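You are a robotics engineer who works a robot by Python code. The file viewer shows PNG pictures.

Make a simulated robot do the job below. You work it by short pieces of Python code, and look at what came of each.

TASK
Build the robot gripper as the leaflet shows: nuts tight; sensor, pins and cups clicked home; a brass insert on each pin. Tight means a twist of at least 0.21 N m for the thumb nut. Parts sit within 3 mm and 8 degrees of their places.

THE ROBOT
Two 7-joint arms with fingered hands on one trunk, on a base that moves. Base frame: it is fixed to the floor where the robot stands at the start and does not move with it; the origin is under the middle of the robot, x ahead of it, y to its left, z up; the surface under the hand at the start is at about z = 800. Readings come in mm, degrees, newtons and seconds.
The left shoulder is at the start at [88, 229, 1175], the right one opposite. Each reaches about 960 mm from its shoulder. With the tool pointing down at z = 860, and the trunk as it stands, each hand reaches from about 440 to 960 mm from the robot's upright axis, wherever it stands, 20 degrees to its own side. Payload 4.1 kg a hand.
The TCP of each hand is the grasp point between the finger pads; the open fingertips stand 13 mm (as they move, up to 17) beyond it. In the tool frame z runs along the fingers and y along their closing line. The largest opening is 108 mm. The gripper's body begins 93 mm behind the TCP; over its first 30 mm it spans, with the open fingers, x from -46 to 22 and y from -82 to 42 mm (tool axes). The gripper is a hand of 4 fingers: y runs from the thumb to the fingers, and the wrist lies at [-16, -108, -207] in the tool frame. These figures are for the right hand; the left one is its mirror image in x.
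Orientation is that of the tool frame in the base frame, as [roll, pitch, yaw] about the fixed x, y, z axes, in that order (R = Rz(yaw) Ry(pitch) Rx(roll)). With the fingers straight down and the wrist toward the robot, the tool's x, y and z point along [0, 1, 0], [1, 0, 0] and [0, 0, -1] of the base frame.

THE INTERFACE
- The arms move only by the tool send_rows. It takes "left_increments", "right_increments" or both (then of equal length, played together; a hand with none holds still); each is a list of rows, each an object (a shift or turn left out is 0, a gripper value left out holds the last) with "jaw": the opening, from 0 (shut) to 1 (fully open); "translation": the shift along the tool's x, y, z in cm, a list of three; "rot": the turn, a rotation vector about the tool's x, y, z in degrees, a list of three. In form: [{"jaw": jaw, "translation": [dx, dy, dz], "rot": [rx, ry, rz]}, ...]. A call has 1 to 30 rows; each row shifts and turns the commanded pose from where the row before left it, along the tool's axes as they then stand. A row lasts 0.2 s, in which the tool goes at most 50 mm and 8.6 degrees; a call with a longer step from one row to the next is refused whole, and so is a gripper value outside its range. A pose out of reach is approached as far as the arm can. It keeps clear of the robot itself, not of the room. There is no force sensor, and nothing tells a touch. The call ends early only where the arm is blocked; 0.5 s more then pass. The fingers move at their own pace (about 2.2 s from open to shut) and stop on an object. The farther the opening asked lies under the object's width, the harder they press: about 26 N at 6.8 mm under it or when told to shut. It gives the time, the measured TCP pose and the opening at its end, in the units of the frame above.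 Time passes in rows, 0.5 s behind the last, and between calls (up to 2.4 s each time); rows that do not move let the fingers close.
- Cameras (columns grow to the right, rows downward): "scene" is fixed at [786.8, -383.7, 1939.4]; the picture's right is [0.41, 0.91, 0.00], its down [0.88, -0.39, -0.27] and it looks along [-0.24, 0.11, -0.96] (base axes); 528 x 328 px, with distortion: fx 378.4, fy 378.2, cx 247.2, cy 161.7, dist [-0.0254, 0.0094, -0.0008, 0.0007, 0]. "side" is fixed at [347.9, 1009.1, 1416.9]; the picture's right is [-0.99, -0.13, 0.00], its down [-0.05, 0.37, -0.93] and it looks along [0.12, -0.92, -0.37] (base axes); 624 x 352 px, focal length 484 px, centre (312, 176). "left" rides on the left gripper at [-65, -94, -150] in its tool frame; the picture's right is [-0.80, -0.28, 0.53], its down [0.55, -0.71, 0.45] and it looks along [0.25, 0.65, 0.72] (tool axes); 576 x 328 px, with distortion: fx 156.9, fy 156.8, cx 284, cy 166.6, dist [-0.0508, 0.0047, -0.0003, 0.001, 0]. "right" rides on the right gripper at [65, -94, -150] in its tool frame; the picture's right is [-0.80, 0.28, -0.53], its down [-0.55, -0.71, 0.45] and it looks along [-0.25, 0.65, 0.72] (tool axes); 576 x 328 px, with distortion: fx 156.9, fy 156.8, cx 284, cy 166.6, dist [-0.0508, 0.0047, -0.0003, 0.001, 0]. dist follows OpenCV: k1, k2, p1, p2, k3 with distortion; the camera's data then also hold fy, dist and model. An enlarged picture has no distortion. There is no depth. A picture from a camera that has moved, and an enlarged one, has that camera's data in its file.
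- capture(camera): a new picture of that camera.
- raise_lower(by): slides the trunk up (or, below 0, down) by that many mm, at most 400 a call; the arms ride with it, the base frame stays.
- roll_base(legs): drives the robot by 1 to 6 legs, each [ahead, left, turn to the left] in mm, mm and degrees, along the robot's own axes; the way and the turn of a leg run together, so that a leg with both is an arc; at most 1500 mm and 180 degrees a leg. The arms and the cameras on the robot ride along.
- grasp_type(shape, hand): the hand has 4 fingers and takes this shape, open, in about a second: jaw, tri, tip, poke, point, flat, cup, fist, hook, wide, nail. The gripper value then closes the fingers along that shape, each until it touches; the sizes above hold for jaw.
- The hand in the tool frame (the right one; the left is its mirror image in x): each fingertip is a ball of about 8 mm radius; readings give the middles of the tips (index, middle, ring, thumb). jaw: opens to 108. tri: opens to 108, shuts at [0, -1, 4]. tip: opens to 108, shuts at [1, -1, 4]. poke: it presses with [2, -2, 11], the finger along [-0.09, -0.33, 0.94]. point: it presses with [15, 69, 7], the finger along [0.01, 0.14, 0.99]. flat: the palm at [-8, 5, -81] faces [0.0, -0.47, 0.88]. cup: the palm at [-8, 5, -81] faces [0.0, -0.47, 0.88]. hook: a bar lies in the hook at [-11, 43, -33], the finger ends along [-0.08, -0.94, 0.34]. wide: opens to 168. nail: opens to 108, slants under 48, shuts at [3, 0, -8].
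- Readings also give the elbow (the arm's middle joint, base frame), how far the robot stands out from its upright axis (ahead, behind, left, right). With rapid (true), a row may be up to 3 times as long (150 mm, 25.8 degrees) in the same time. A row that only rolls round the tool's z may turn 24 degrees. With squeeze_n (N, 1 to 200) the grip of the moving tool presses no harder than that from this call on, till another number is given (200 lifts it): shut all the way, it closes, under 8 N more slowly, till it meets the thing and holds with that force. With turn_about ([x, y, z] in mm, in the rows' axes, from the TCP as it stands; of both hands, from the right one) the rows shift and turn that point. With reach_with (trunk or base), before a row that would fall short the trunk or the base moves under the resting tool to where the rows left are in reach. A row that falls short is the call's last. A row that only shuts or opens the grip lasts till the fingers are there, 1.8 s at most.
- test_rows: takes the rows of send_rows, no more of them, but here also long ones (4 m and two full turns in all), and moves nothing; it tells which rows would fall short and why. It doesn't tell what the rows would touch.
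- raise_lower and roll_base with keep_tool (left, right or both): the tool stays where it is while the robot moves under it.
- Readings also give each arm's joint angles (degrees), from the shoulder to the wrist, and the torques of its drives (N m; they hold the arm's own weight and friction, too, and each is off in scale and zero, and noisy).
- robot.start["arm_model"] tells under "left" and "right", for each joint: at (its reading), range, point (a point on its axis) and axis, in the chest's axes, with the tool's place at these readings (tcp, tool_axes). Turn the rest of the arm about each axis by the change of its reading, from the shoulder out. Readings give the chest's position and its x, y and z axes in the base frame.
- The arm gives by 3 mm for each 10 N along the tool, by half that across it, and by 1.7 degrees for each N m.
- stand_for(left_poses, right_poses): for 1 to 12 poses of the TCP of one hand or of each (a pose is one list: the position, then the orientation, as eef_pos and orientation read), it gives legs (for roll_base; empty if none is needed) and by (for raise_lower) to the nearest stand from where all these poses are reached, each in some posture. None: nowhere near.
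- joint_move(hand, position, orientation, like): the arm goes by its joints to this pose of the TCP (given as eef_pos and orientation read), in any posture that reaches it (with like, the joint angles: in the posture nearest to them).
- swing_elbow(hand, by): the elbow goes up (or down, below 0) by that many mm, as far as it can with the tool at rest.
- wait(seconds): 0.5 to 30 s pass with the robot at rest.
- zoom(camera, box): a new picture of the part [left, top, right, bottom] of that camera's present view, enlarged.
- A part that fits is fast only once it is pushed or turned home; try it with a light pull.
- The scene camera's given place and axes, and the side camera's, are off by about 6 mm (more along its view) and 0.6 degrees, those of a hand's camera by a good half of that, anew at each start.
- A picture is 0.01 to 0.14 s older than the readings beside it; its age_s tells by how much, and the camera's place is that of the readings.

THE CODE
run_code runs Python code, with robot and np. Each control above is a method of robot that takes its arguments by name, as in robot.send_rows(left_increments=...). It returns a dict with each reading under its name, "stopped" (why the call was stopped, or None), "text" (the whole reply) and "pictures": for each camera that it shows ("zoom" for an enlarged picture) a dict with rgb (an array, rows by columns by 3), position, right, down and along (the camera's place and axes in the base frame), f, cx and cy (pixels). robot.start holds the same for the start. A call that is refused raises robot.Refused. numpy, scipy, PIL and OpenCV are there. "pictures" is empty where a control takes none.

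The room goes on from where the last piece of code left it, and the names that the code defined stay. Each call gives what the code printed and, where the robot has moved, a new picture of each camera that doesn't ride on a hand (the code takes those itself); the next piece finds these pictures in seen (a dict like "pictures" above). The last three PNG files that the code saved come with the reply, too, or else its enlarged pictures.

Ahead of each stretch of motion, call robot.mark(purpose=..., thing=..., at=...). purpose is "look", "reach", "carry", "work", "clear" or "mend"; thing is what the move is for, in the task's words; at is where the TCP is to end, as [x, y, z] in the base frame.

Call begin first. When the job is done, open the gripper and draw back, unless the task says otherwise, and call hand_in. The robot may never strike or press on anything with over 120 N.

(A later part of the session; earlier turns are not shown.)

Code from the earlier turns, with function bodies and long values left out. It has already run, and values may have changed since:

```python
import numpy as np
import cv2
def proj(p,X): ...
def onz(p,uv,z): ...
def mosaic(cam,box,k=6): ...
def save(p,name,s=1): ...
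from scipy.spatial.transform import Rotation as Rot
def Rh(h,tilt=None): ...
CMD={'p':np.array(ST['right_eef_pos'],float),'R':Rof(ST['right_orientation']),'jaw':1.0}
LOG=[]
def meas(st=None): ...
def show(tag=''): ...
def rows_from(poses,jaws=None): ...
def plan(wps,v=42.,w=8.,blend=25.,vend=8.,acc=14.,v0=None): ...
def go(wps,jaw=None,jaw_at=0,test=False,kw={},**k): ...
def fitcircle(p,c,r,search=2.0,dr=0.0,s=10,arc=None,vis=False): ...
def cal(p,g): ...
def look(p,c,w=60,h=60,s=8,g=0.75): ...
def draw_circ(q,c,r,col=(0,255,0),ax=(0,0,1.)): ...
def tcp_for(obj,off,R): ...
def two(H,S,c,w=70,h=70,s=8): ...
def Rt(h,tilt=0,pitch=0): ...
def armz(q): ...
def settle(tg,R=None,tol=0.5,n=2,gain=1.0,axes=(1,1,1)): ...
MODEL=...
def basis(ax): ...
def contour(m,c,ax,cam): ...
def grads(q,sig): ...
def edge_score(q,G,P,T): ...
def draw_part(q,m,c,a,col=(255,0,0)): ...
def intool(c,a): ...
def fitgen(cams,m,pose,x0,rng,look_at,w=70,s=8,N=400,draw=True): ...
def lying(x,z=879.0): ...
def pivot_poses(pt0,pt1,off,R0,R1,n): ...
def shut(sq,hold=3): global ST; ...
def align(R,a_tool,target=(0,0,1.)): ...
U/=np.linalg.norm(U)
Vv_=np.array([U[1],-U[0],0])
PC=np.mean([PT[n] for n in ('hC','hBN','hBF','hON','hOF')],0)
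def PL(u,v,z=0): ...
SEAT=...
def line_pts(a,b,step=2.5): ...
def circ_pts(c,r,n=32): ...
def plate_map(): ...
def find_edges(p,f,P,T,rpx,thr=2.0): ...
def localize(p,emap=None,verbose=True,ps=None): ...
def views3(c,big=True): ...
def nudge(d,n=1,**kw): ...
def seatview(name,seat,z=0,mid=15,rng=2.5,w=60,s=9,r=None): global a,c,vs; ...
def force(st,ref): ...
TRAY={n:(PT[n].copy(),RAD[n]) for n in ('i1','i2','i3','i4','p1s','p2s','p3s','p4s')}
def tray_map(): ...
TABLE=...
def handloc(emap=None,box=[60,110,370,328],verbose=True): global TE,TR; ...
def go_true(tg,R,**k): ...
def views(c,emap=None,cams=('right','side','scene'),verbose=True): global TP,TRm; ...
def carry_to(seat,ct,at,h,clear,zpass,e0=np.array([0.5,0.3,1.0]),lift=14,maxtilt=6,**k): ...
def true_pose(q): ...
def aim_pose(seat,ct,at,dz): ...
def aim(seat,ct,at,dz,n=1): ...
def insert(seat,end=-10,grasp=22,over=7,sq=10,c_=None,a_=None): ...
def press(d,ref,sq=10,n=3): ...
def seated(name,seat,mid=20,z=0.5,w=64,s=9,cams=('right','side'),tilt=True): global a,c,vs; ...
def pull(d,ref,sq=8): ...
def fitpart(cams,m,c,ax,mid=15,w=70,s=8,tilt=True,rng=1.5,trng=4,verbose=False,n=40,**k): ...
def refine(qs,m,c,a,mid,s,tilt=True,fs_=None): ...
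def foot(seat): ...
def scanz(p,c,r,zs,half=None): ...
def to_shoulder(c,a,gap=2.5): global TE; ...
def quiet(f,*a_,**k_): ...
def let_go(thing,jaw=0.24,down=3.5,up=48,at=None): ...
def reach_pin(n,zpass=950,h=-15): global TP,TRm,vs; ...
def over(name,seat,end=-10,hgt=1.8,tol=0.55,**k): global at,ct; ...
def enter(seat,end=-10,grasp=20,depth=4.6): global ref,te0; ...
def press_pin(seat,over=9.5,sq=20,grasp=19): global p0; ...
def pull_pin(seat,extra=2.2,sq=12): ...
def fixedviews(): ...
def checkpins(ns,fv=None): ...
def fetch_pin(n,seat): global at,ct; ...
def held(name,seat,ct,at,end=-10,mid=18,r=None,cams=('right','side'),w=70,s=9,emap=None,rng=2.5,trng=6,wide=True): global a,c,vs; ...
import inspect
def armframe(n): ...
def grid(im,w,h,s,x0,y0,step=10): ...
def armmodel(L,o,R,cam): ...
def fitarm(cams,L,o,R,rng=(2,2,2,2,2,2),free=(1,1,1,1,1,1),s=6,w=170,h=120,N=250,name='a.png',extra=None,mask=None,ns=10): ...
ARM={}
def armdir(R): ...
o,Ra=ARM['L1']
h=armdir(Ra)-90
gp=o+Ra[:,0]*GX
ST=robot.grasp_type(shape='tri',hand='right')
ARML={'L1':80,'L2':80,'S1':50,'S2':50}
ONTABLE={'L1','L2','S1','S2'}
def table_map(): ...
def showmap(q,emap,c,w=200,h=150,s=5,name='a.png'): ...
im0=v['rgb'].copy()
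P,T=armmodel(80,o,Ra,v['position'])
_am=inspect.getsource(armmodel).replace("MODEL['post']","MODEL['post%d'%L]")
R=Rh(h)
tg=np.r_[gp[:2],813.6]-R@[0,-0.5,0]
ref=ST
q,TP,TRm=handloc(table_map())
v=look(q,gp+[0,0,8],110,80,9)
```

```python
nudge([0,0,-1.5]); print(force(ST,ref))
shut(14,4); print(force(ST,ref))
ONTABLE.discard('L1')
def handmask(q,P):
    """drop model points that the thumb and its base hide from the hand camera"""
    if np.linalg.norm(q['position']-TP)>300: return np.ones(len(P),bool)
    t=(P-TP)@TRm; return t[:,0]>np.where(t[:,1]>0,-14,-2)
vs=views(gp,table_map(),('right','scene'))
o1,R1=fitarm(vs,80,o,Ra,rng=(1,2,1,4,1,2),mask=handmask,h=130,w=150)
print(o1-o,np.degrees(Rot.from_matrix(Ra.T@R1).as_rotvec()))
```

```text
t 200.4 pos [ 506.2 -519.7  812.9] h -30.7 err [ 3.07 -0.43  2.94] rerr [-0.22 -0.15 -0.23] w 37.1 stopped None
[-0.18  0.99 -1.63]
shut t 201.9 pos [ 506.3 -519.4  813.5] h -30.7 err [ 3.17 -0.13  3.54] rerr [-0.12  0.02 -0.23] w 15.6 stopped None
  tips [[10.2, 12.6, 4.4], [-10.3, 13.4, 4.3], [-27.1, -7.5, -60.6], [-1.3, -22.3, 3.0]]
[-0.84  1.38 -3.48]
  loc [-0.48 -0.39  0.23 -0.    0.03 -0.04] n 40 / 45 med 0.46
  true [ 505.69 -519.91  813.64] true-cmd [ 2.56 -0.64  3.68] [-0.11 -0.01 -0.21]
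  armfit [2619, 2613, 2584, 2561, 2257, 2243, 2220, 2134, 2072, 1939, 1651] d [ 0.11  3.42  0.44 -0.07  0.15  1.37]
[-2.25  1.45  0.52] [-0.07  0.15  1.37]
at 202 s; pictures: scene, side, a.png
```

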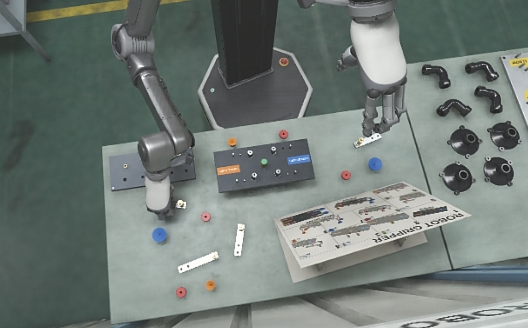

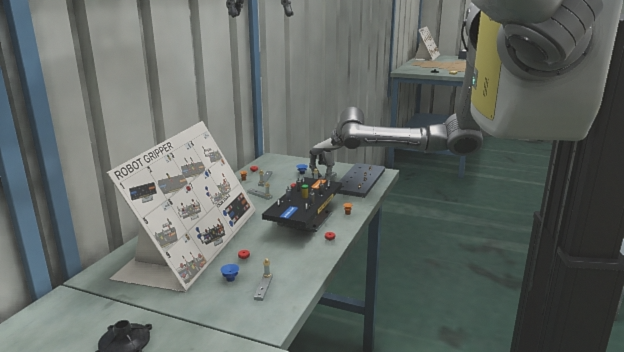

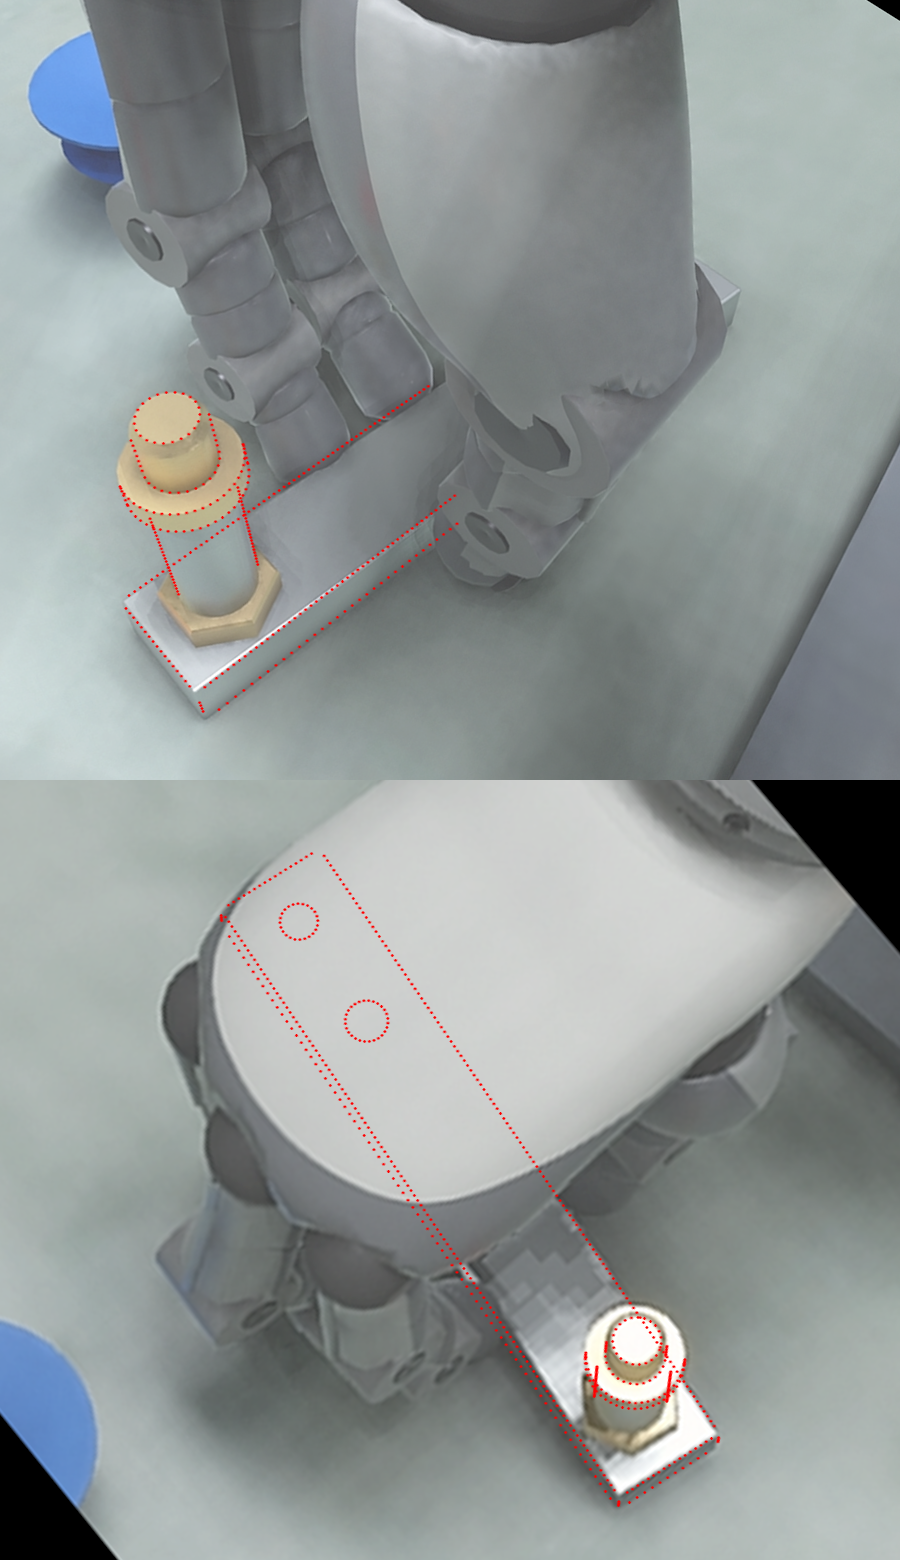

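```python
def handmask(q,P):
    if np.linalg.norm(q['position']-TP)>300: return np.ones(len(P),bool)
    t=(P-TP)@TRm; return (t[:,0]>np.where(t[:,1]>0,-14,-2))|(t[:,0]<-69)
ot,Rt_=TRm.T@(o1-TP),TRm.T@R1; print(ot,np.degrees(Rot.from_matrix(Rt_@np.diag([1,-1,-1])).as_rotvec()))
robot.mark(purpose="carry",thing="long arm",at=[float(v) for v in SEAT['sBF']+U*44+[0,0,0]])
go([(CMD['p']+[0,0,36],None)],v=12,v0=4,acc=4,vend=8); print(ST['right_fingertips'],force(ST,ref))
def heldarm(L,cams=('right','side'),emap=None,rng=(1,1,1.5,3,3,2),extra=None,**k):
    global vs,ot,Rt_,oa,Ra
    vs=views(meas()[0],emap,cams); oa,Ra=fitarm(vs,L,TP+TRm@ot,TRm@Rt_,rng=rng,mask=handmask,extra=extra,**k)
    ot,Rt_=TRm.T@(oa-TP),TRm.T@Ra
    print('  in tool',ot,np.degrees(Rot.from_matrix(Rt_@Rt0.T).as_rotvec()),'| hole',oa,'dir %.2f'%armdir(Ra),'up',np.degrees(Ra[:2,2]))
Rt0=np.diag([1.,-1,-1]); heldarm(80,('right',),table_map(),h=130,w=170)
print(SEAT)
```

```text
[-43.36  -3.1    3.55] [-0.15  0.13 -1.45]
 t 203.6 pos [ 504.8 -519.4  847.5] h -30.7 err [ 1.67 -0.13  1.54] rerr [-0.22 -0.15 -0.23] w 12.5 stopped None
[[9.3, 12.4, 4.8], [-9.4, 11.7, 4.0], [-27.0, -4.9, -71.1], [-0.6, -19.0, 3.5]] [-0.53  0.23  0.67]
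  loc [-0.7  -0.11  0.76 -0.05  0.03 -0.14] n 154 / 179 med 0.50
  true [ 504.49 -518.42  847.81] true-cmd [1.35 0.85 1.85] [-0.16 -0.25 -0.24]
  armfit [1153, 1153, 1153, 1152, 1152, 1152, 1152, 1151, 1141, 1138, 854] d [-0.08 -0.49 -1.18  2.07 -0.44 -1.9 ]
  in tool [-43.39  -3.85   4.95] [1.93 0.55 0.45] | hole [ 479.01 -553.77  843.  ] dir 58.82 up [ 1.34 -1.21]
{'hC': array([ 519.32, -216.94,  870.05]), 'hBN': array([ 494.84, -174.49,  870.05]), 'hBF': array([ 561.77, -192.47,  870.05]), 'hON': array([ 476.87, -241.42,  870.05]), 'hOF': array([ 543.79, -259.39,  870.05]), 'sBN': array([ 502.74, -124.48,  870.05]), 'sBF': array([ 580.  , -145.23,  870.05]), 'sON': array([ 458.64, -288.66,  870.05]), 'sOF': array([ 535.9 , -309.41,  870.05]), 'dBN': array([ 497.29, -144.76,  870.05]), 'dBF': array([ 574.55, -165.51,  870.05]), 'dON': array([ 464.09, -268.38,  870.05]), 'dOF': array([ 541.35, -289.13,  870.05])}
at 204 s; pictures: scene, side, a.png
```

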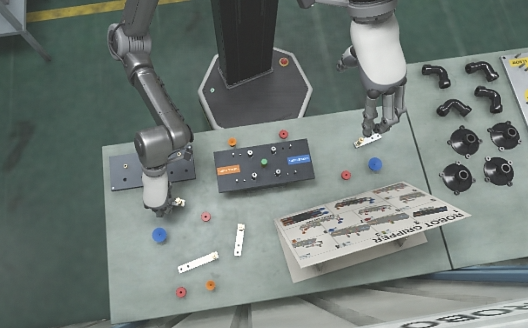

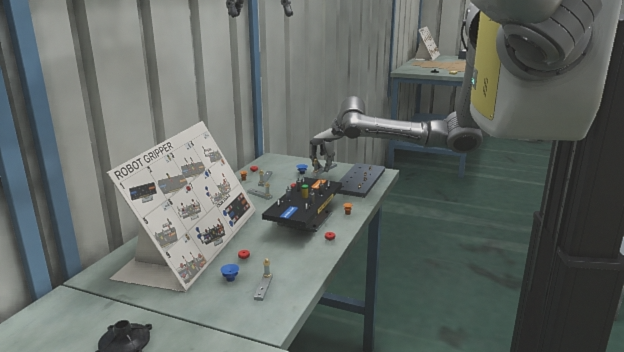

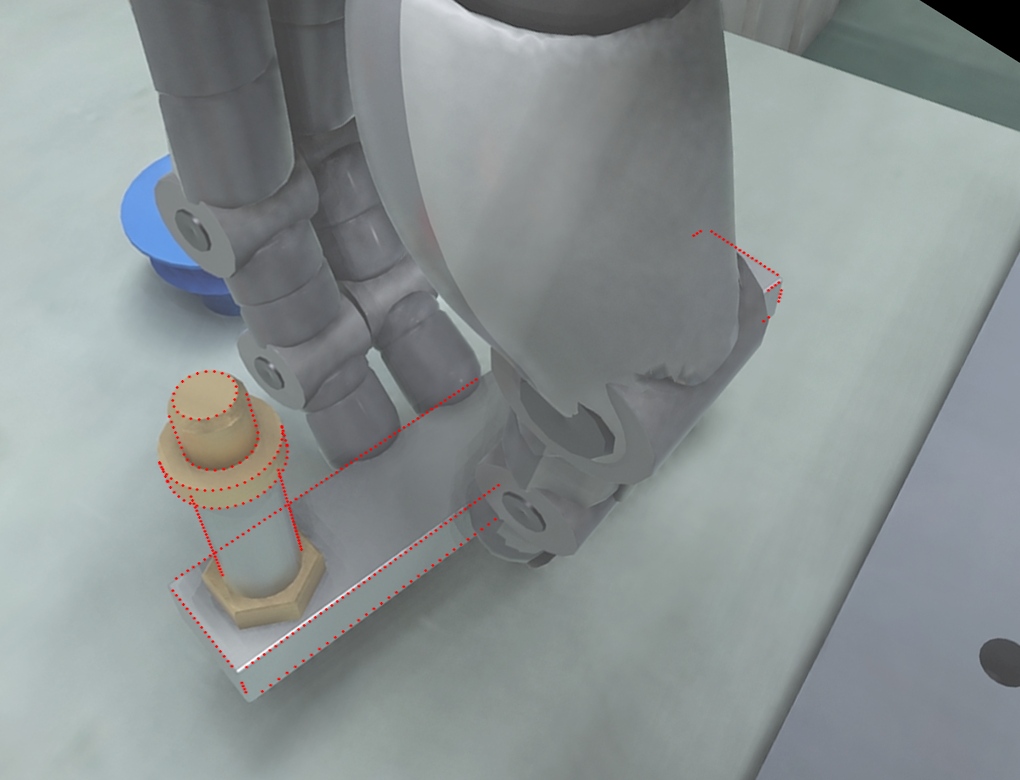

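```python
def Rarm(sg): x=U*sg; return np.array([x,np.cross([0,0,1.],x),[0,0,1.]]).T
def armpose(stud,sg,ztop):
    R=Rarm(sg)@Rt_.T; return np.r_[SEAT[stud][:2],ztop]-R@ot,R
p,R=armpose('sBF',1,893.5+9+7); e0=np.array([1.0,0.4,1.4]); p=p-e0; print(p,Rot.from_matrix(R).as_euler('xyz',degrees=True))
p0=CMD['p'].copy()
wp=[(np.r_[p0[:2]+[12,25],952],None),(PL(-40,62,956),R),(np.r_[p[:2],954],R),(p,R)]
go(wp,v=36,v0=8,vend=5,acc=8,blend=[60,60,24])
print(ST['right_fingertips'],ST['right_joint angles'],ST['right_elbow'])
def studs(q):
    for n in ('sBF','sBN','sOF','sON'): draw_circ(q,np.r_[SEAT[n][:2],893.5],2.2)
    for n in ('dBF','dBN','dOF','dON'): draw_circ(q,np.r_[SEAT[n][:2],877.7],1.5)
heldarm(80,('right','side','scene'),h=110,w=170,s=5,extra=studs)
print('hole-stud',oa-np.r_[SEAT['sBF'][:2],893.5+9])
```

```text
[ 593.51 -104.52  912.76] [178.07   0.55  75.41]
 t 213.9 pos [ 578.3 -202.2 1476.9] h -14.5 err [-15.21 -97.68 564.14] rerr [ 0.16 -0.01  0.09] w 12.0 stopped None
[[9.2, 11.1, 4.8], [-10.9, 10.4, 3.8], [-27.0, -4.9, -71.1], [-0.6, -19.0, 3.5]] [129.9, 72.8, -90.0, 118.6, 94.0, -87.5, 84.5] [272.8, -468.2, 1612.2]
  loc [-0.32 -0.38  0.41 -0.2   0.03 -0.17] n 8 / 22 med 1.80
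  true [ 579.63 -202.47 1476.57] true-cmd [-13.88 -97.96 563.81] [ 0.11 -0.11  0.03]
  armfit [3415, 3414, 3405, 3403, 3402, 3390, 3371, 3369, 2970, 2948, 2849] d [ 0.22  1.17  0.95 -1.63  1.27 -0.91]
  in tool [-43.3   -5.3    3.26] [ 0.31 -0.75  1.35] | hole [ 563.72 -243.1  1473.44] dir 74.06 up [-1.34  1.55]
hole-stud [-16.28 -97.87 570.94]
at 214 s; pictures: scene, side, a.png
```

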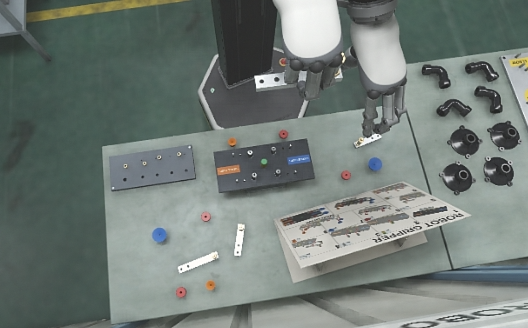

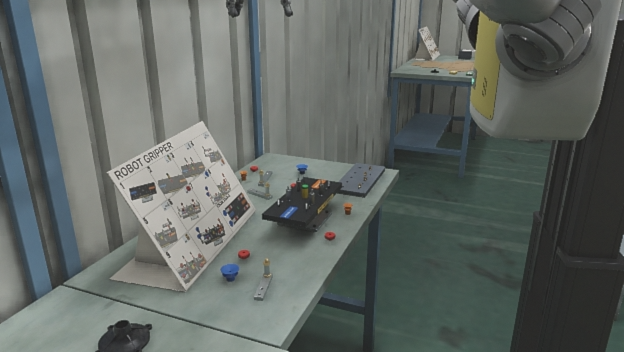

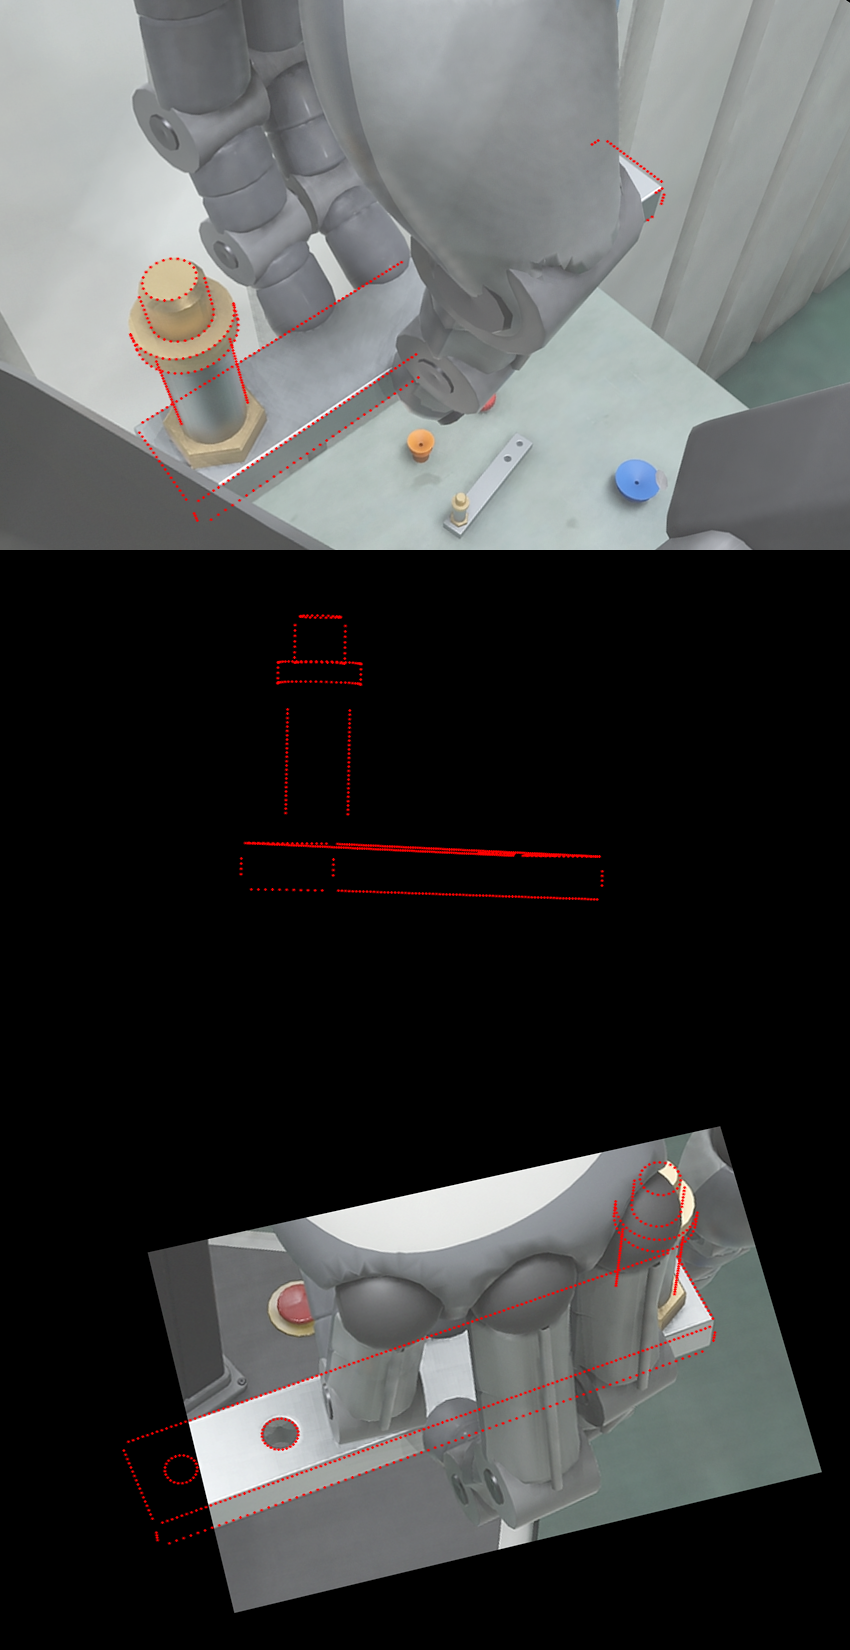

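```python
for (ps,st) in LOG[-3:]: print(ps[0],st['right_eef_pos'],st['text'][:900],'\n---')
print({k:ST[k] for k in ST if k.startswith('left') or 'chest' in k})
m=mosaic('scene',[240,0,440,150],k=4); save(m['rgb'],'a.png')
save(robot.capture(camera='right')['pictures']['right']['rgb'],'b.png',2)
save(robot.capture(camera='left')['pictures']['left']['rgb'],'c.png',2)
```

```text
[ 503.13 -519.27  845.96] [504.8, -519.4, 847.5] t: 203.6
left_eef_pos: [597.7, -106.4, 1365.4]
left_orientation: [-180.0, -0.2, 90.2]
left_width: 107.5
left_shape: jaw
left_fingertips: [[-8.9, 60.9, 4.9], [10.2, 60.7, 4.2], [27.7, 61.8, 0.1], [7.2, -60.9, 1.9]]
left_joint angles: [123.4, 32.3, -87.1, 80.0, -89.1, 78.4, -105.2]
left_joint torques: [27.65, 7.0, 9.79, -5.37, 0.1, -0.24, -0.02]
left_elbow: [403.2, 234.3, 1594.7]
right_eef_pos: [504.8, -519.4, 847.5]
right_orientation: [179.9, 0.3, 59.3]
right_width: 12.5
right_shape: tri
right_fingertips: [[9.3, 12.4, 4.8], [-9.4, 11.7, 4.0], [-27.0, -4.9, -71.1], [-0.6, -19.0, 3.5]]
right_joint angles: [-5.2, 30.9, -0.3, 105.2, 7.7, -68.6, 40.0]
right_joint torques: [7.61, 11.23, 4.31, 6.48, -1.32, 0.69, -0.02]
right_elbow: [65.5, -436.1, 1012.4]
right joints allow a turn about the tool's z of: [180.0, -230.0]
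trunk travel left (down, up): [-850.0, 90.0]
robot x, y, heading: [-0.1, 2.1,  
---
[ 569.92 -263.99 1782.54] [566.1, -260.1, 1785.3] t: 210.8
left_eef_pos: [597.9, -106.2, 1365.3]
left_orientation: [-180.0, -0.2, 90.2]
left_width: 107.5
left_shape: jaw
left_fingertips: [[-8.9, 60.9, 4.9], [10.2, 60.7, 4.2], [27.7, 61.8, 0.1], [7.2, -60.9, 1.9]]
left_joint angles: [123.5, 32.2, -87.2, 80.1, -89.2, 78.4, -105.0]
left_joint torques: [28.46, 6.54, 9.6, -5.19, 0.11, -0.25, -0.02]
left_elbow: [404.4, 228.6, 1596.3]
right_eef_pos: [566.1, -260.1, 1785.3]
right_orientation: [178.0, 0.5, 75.5]
right_width: 12.0
right_shape: tri
right_fingertips: [[8.6, 11.5, 3.0], [-10.9, 10.4, 3.8], [-27.0, -4.9, -71.1], [-0.6, -19.0, 3.5]]
right_joint angles: [147.3, 50.7, -85.9, 48.0, 96.6, -110.9, 38.7]
right_joint torques: [14.51, -0.14, 3.42, -1.14, -1.03, 0.72, 0.0]
right_elbow: [262.0, -318.3, 1706.2]
right joints allow a turn about the tool's z of: [30.0, -40.0]
trunk travel left (down, up): [-850.0, 90.0]
robot x, y, heading: [-0.1,  
---
[ 593.51 -104.52  912.76] [578.3, -202.2, 1476.9] t: 213.9
left_eef_pos: [597.9, -106.4, 1365.2]
left_orientation: [-180.0, -0.2, 90.2]
left_width: 107.5
left_shape: jaw
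left_fingertips: [[-8.9, 60.9, 4.9], [10.2, 60.7, 4.2], [27.7, 61.8, 0.1], [7.2, -60.9, 1.9]]
left_joint angles: [123.5, 32.2, -87.1, 80.1, -89.1, 78.5, -105.0]
left_joint torques: [28.77, 7.58, 10.02, -5.36, 0.1, -0.25, 0.12]
left_elbow: [404.4, 230.4, 1599.8]
right_eef_pos: [578.3, -202.2, 1476.9]
right_orientation: [178.1, 0.4, 75.5]
right_width: 12.0
right_shape: tri
right_fingertips: [[9.2, 11.1, 4.8], [-10.9, 10.4, 3.8], [-27.0, -4.9, -71.1], [-0.6, -19.0, 3.5]]
right_joint angles: [129.9, 72.8, -90.0, 118.6, 94.0, -87.5, 84.5]
right_joint torques: [15.25, -0.45, 6.13, -3.65, -1.71, 0.03, 0.01]
right_elbow: [272.8, -468.2, 1612.2]
right hand out of reach, approached as far as the arm can: row 9 (row 9: the arm would meet the other arm; short by 4.0 mm and 0.0 degr 
---
{'left_eef_pos': [597.9, -106.4, 1365.2], 'left_orientation': [-180.0, -0.2, 90.2], 'left_width': 107.5, 'left_shape': 'jaw', 'left_fingertips': [[-8.9, 60.9, 4.9], [10.2, 60.7, 4.2], [27.7, 61.8, 0.1], [7.2, -60.9, 1.9]], 'left_joint angles': [123.5, 32.2, -87.1, 80.1, -89.1, 78.5, -105.0], 'left_joint torques': [28.77, 7.58, 10.02, -5.36, 0.1, -0.25, 0.12], 'left_elbow': [404.4, 230.4, 1599.8], 'chest position': [6.3, -1.8, 1342.6], 'chest axes': [[1.0, 0.0, -0.0042], [0.0, 1.0, 0.0013], [0.0042, -0.0013, 1.0]]}
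at 214 s; pictures: a.png, b.png, c.png
```

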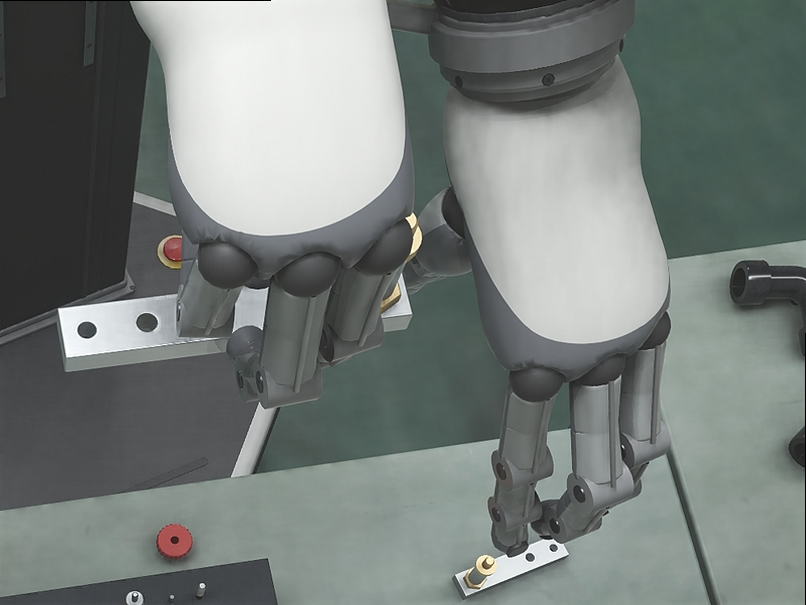

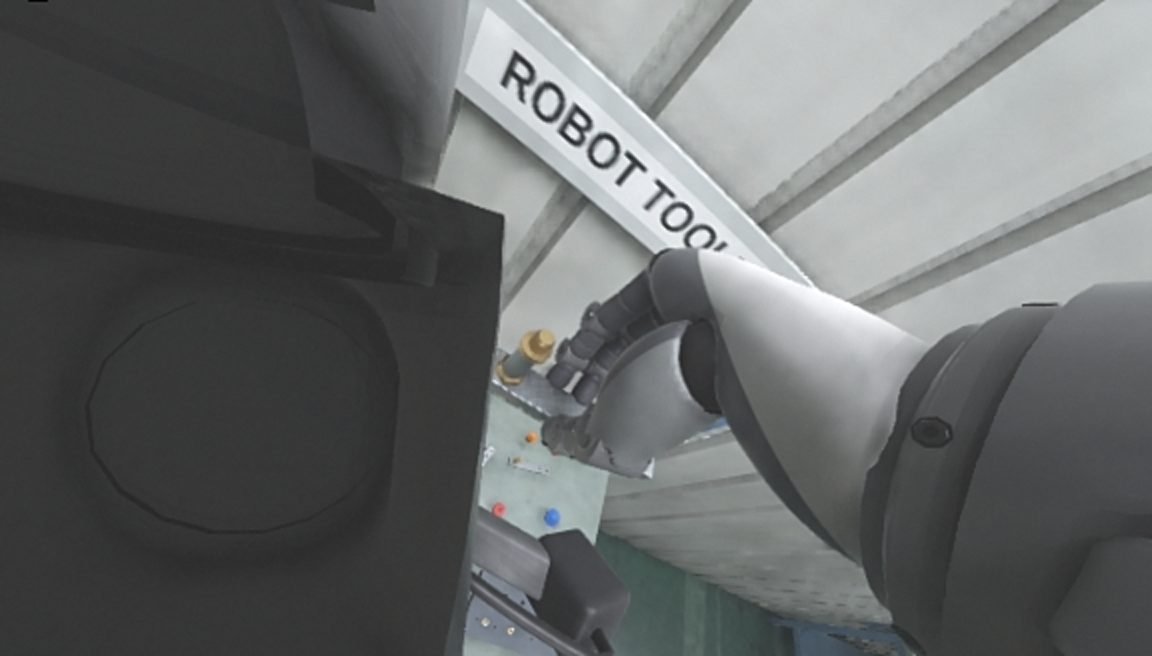

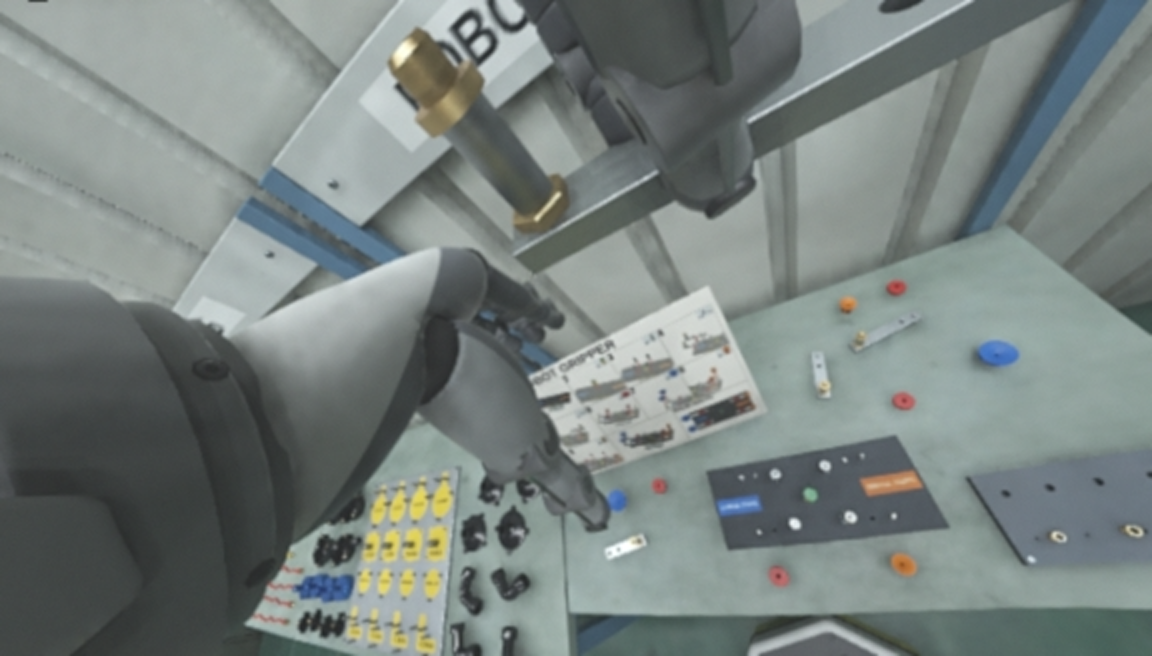

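```python
CMD['p']=meas()[0]-[1,0.5,1]
def send(poses,jaws=None,quiet=False,zmax=1100,**kw):
    global ST
    zs=[p[0][2] for p in poses]; assert min(zs)>795 and max(zs)<max(zmax,CMD['p'][2]+5),('z range',min(zs),max(zs))
    if 'reach_with' not in kw:
        k=np.linspace(0,len(poses)-1,min(30,len(poses))).round().astype(int)
        r=robot.test_rows(right_increments=rows_from([poses[i] for i in k]))
        if not r['text'].startswith('every row is in reach'): print(r['text']); raise RuntimeError('not in reach')
    for i in range(0,len(poses),30):
        ps=poses[i:i+30]; js=None if jaws is None else jaws[i:i+30]
        ST=robot.send_rows(right_increments=rows_from(ps,js),**kw); LOG.append((ps[-1],ST))
        CMD['p'],CMD['R']=np.array(ps[-1][0],float),ps[-1][1]
        if js is not None:
            for j in js:
                if j is not None: CMD['jaw']=j
        if ST['stopped'] or 'out of reach' in ST['text']:
            print('STOPPED',ST['text']); raise RuntimeError('stopped')
    if not quiet: show()
    return ST
ot=np.array([-43.4,-4.7,4.6]); Rt_=Rot.from_rotvec(np.radians([1.5,0.3,0.8])).as_matrix()@Rt0
p,R=armpose('sBF',1,893.5+9+9); p=p-[1.0,0.4,1.4]; p0=CMD['p'].copy()
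wp=[(p0+[0,-170,-10],None),(np.r_[580,-350,1130],R),(np.r_[p[:2],985],R),(p,R)]
ps=plan(wp,v=46,v0=8,vend=5,acc=8,blend=[60,100,30]); print(len(ps)); print(np.array([x[0] for x in ps]).round())
print(robot.test_rows(right_increments=rows_from(ps[:30]))['text'])
```

```text
23
[[ 577. -211. 1475.]
 [ 577. -227. 1474.]
 [ 577. -250. 1473.]
 [ 577. -282. 1471.]
 [ 577. -322. 1468.]
 [ 577. -361. 1446.]
 [ 578. -368. 1402.]
 [ 578. -365. 1356.]
 [ 579. -362. 1311.]
 [ 579. -359. 1265.]
 [ 579. -356. 1219.]
 [ 580. -345. 1175.]
 [ 581. -325. 1134.]
 [ 583. -294. 1100.]
 [ 585. -256. 1074.]
 [ 588. -217. 1051.]
 [ 590. -177. 1028.]
 [ 592. -139. 1005.]
 [ 594. -111.  981.]
 [ 594. -105.  953.]
 [ 594. -105.  933.]
 [ 594. -105.  920.]
 [ 594. -105.  915.]]
every row is in reach
right fingertips at the last pose, as now bent (base frame): [[608.0, -98.0, 910.0], [603.0, -116.0, 910.0], [581.0, -128.0, 985.0], [576.0, -100.0, 910.0]]
at 214 s; pictures: scene, side
```

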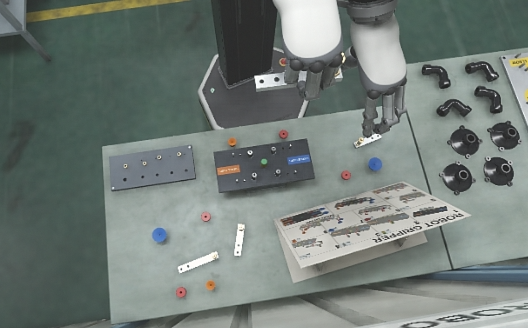

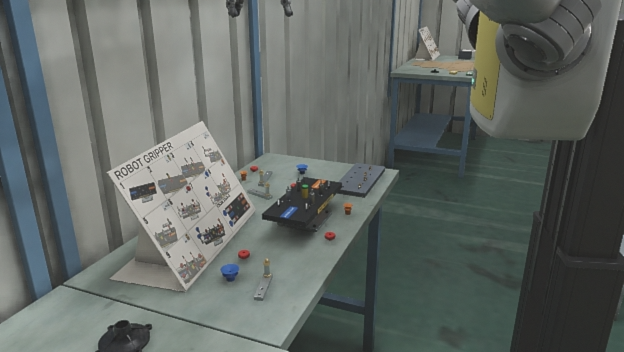

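```python
robot.mark(purpose="mend",thing="long arm",at=[float(v) for v in p+[0,0,8]])
wp[-1]=(p+[0,0,8],R)
go(wp,v=46,v0=8,vend=5,acc=8,blend=[60,100,30])
print(ST['right_fingertips'],ST['right_joint angles'],ST['right_elbow'])
heldarm(80,('right','side','scene'),h=110,w=170,s=5,extra=studs)
print('hole-stud',oa-np.r_[SEAT['sBF'][:2],893.5+9])
```

```text
t 219.0 pos [ 593.6 -104.6  921.3] h -14.1 err [-0.52  0.06 -1.29] rerr [-0.18  0.04  0.14] w 0.0 stopped None
[[9.7, 3.4, 3.6], [-10.1, 1.9, 3.3], [-27.2, -7.1, -62.5], [1.7, -5.0, 3.2]] [74.5, 40.6, -110.2, 114.4, 26.2, -76.5, 127.8] [440.6, -386.7, 1293.5]
  loc [-1.44 -1.2  -0.13 -0.11 -0.19  0.09] n 187 / 193 med 0.15
  true [ 594.2  -104.46  922.34] true-cmd [ 0.08  0.2  -0.25] [-0.24 -0.19  0.13]
  armfit [2154, 2139, 2133, 2128, 2127, 2124, 2121, 2108, 2107, 2088, 2029] d [ 1.52 -1.1   0.03 -4.9  -1.58 -2.86]
  in tool [-41.67  -4.59   5.46] [-3.41  1.8   3.7 ] | hole [ 579.74 -143.85  917.1 ] dir 72.31 up [-5.33  0.1 ]
hole-stud [-0.26  1.38 14.6 ]
at 219 s; pictures: scene, side, a.png
```

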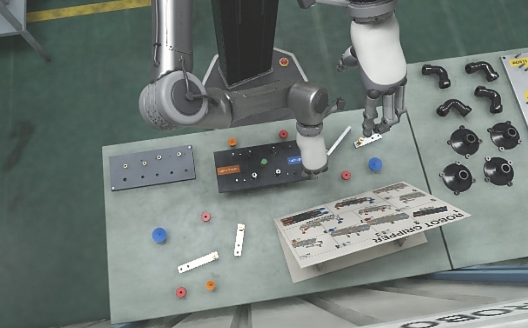

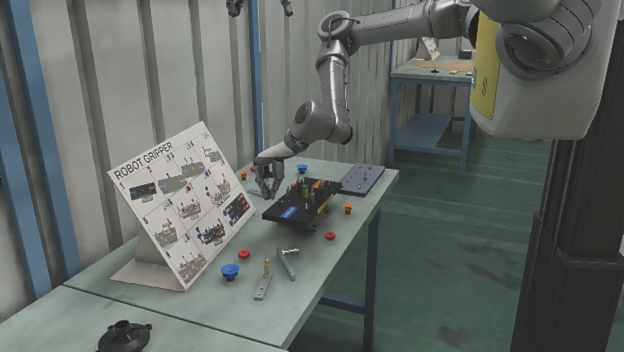

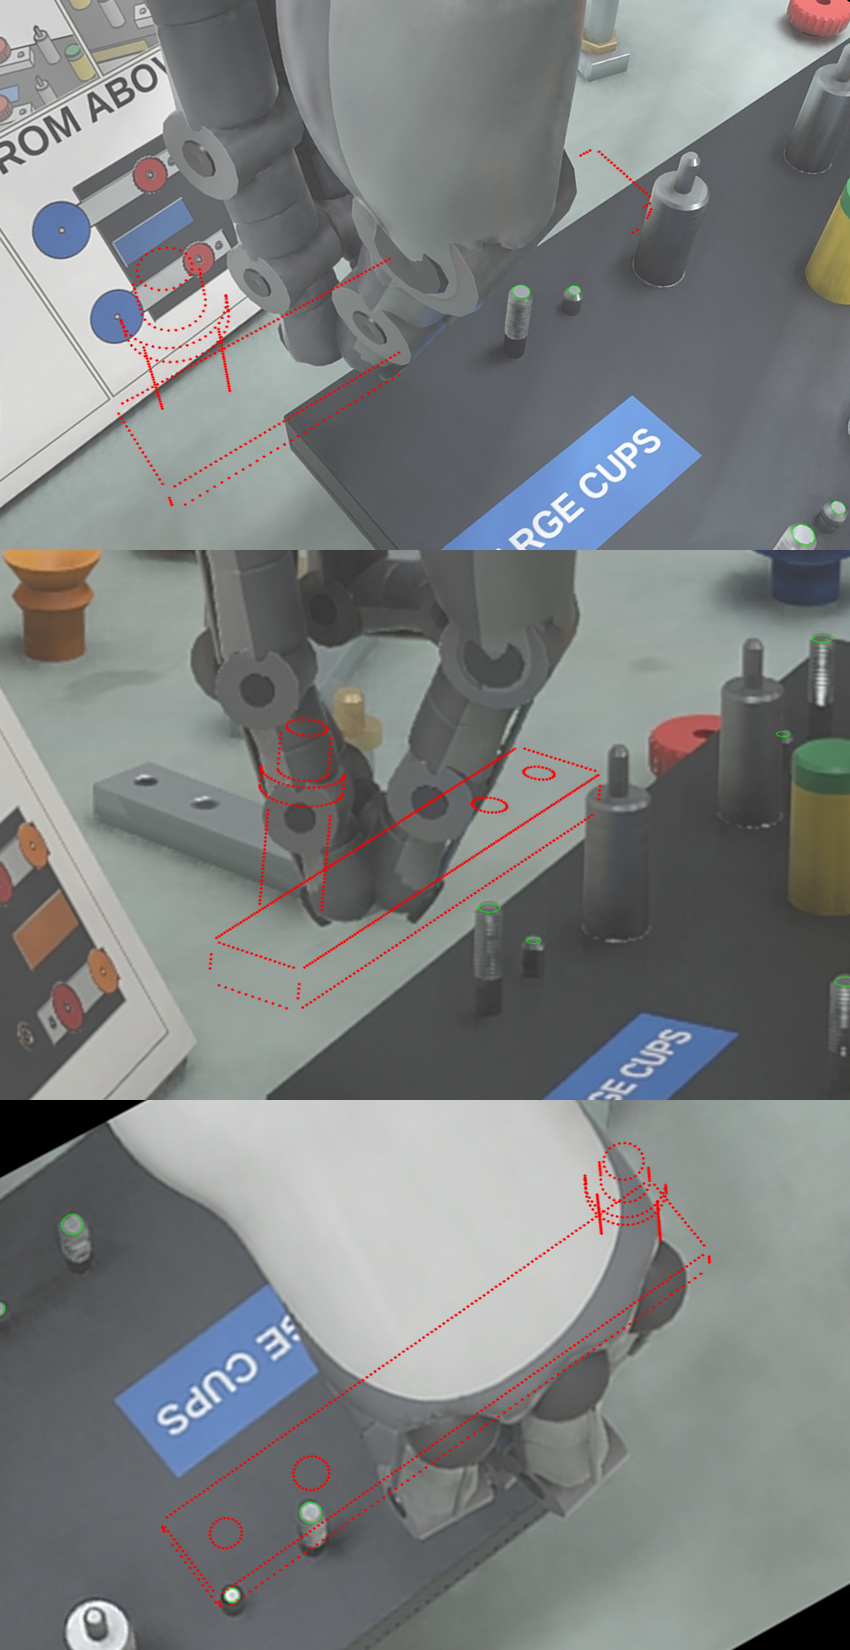

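```python
sc=cal(mosaic('scene',[205,105,395,200]),'scene'); save(sc['rgb'],'a.png')
sd=cal(mosaic('side',[205,160,370,310]),'side'); save(sd['rgb'],'b.png')
q=cal(mosaic('right',[0,100,330,328],k=3),'right'); save(q['rgb'],'c.png')
```

```text
at 219 s; pictures: a.png, b.png, c.png
```

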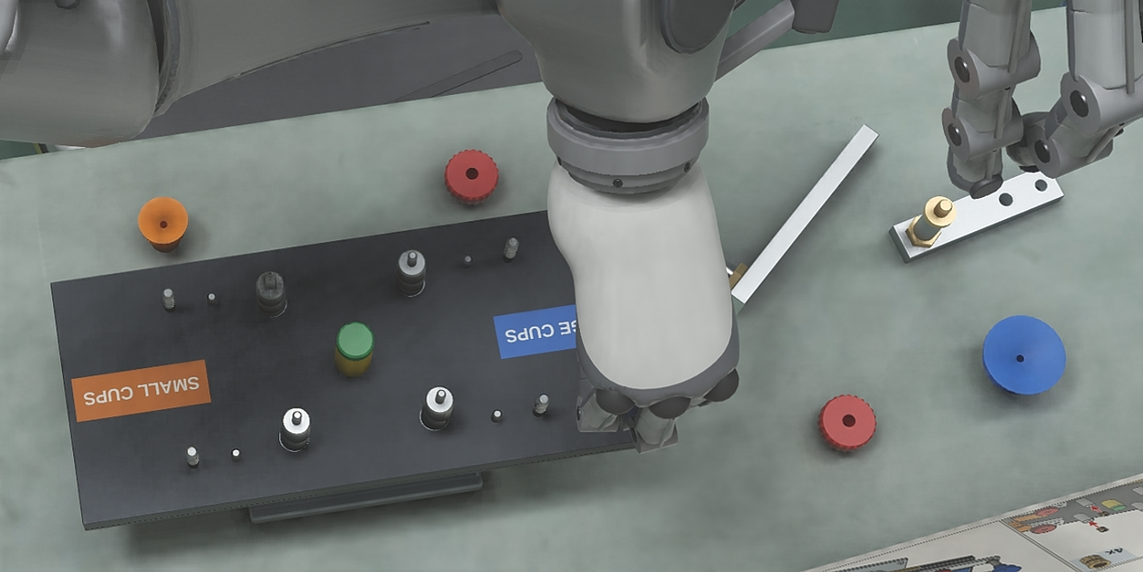

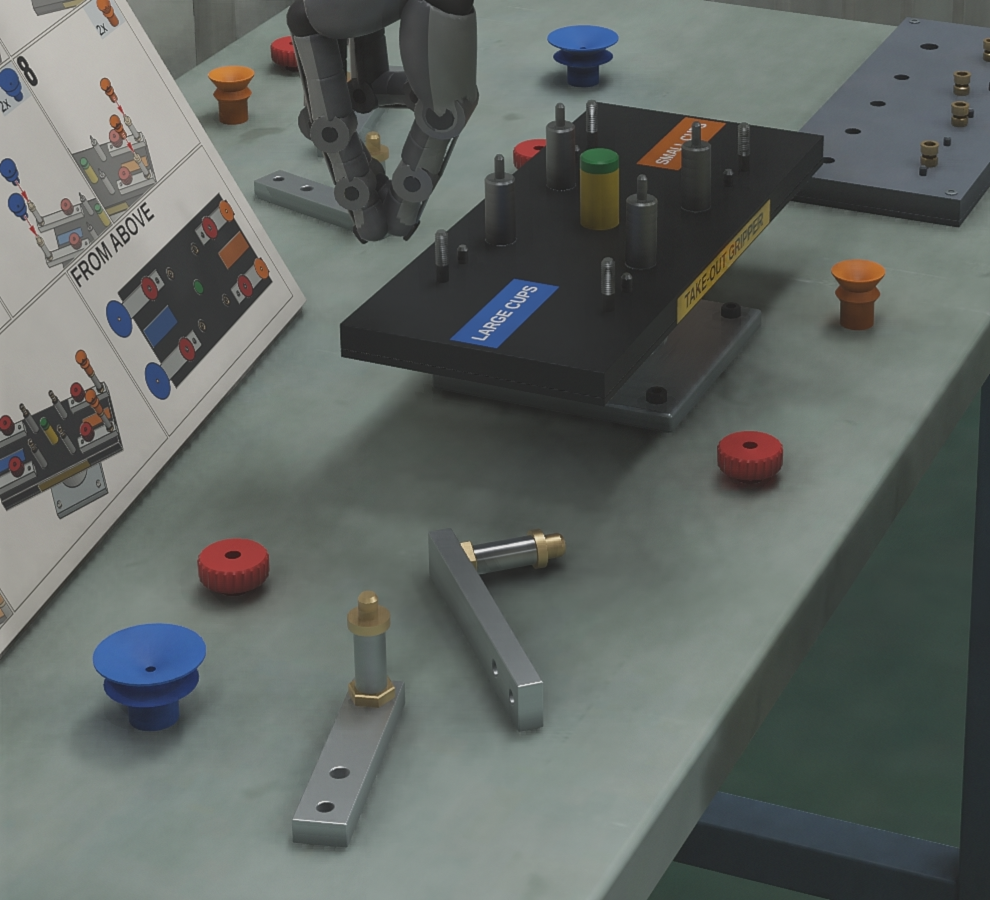

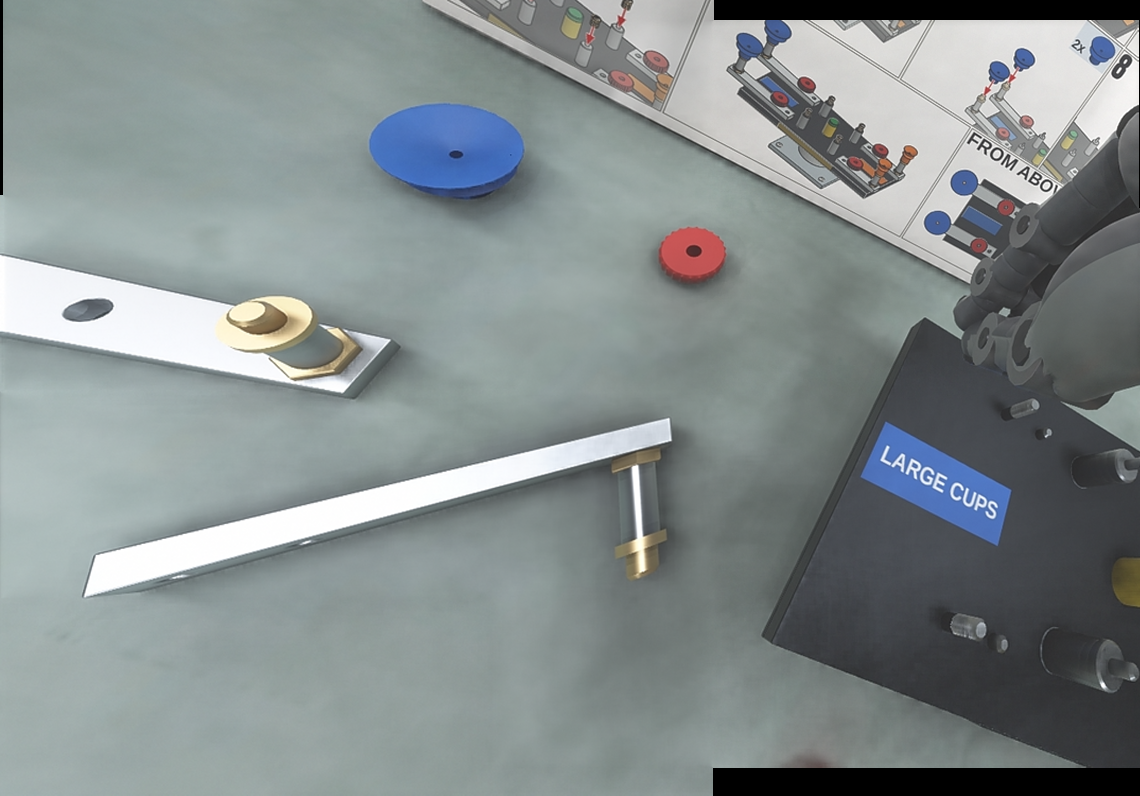

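```python
for n in ('n1','n2','b2r','S2a','S2b','o1r'):
    f=fitcircle(sc,*TABLE[n]); print(n,f['c']-TABLE[n][0],round(f['score'],1))
im=checkpins(['hBN','hBF','hON','hOF'],[sc,sd]); save(im,'b.png')
c2,a2,_=fitpart([sc,sd],MODEL['sen'],SEAT['hC'],[0,0,1],mid=17,w=50,s=6,trng=2,n=10); print('sensor',c2-SEAT['hC'],np.degrees(a2[:2]))
A=onz(sc,(871,131),821); B=onz(sc,(738,297),821); print(A,B)
x=B-A; x/=np.linalg.norm(x); z=np.cross(x,[0,0,1.]); print(z); Ra=np.array([x,np.cross(z,x),z]).T
oa=A+x*30+z*4.5-[0,0,10]
qh,TP,TRm=handloc(box=[0,100,370,328])
oa,Ra=fitarm([qh,sd,sc],80,oa,Ra,rng=(2,1,2,5,2,1),h=100,w=170,s=5); print(oa,Ra); L1pose=(oa,Ra)
pp=oa+Ra[:,0]*80+Ra[:,2]*25; print('pinch pt',pp,'u,v',(pp-PC)@U,(pp-PC)@Vv_,armdir(Ra))
```

```text
n1 [-0.1   0.15  0.  ] 8.1
n2 [0.03 0.06 0.  ] 8.8
b2r [0.03 0.1  0.  ] 5.4
S2a [0.13 0.6  0.  ] 10.7
S2b [0.1 0.6 0. ] 11.2
o1r [-0.19  0.18  0.  ] 6.0
hBN [-0.24  0.01  0.35] [-0.49 -1.89]
hBF [0.02 0.46 0.02] [-0.13 -0.34]
hON [-0.16 -0.11  0.22] [ 0.61 -1.96]
hOF [-0.18  0.5   0.06] [0.42 0.58]
sensor [-0.04  0.    0.27] [-0.06  0.37]
[503.87  93.49 821.  ] [557.5  -12.99 821.  ]
[-0.89 -0.45  0.  ]
  loc [-1.26 -1.57  0.07 -0.04 -0.13  0.09] n 186 / 192 med 0.13
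  true [ 594.32 -104.45  922.39] true-cmd [ 0.2   0.21 -0.2 ] [-0.18 -0.11  0.12]
  armfit [5626, 5599, 5540, 5539, 5539, 5253, 5252, 5251, 5251, 5251, 4943] d [-1.86 -0.49  0.99 -2.74  0.26  0.34]
[511.47  65.84 810.04] [[ 0.45  0.04 -0.89]
 [-0.89  0.03 -0.45]
 [ 0.01  1.    0.05]]
pinch pt [525.54 -16.77 811.7 ] u,v 194.9319404035916 -45.915045441453096 -62.99976144357145
at 219 s; pictures: b.png, a.png
```

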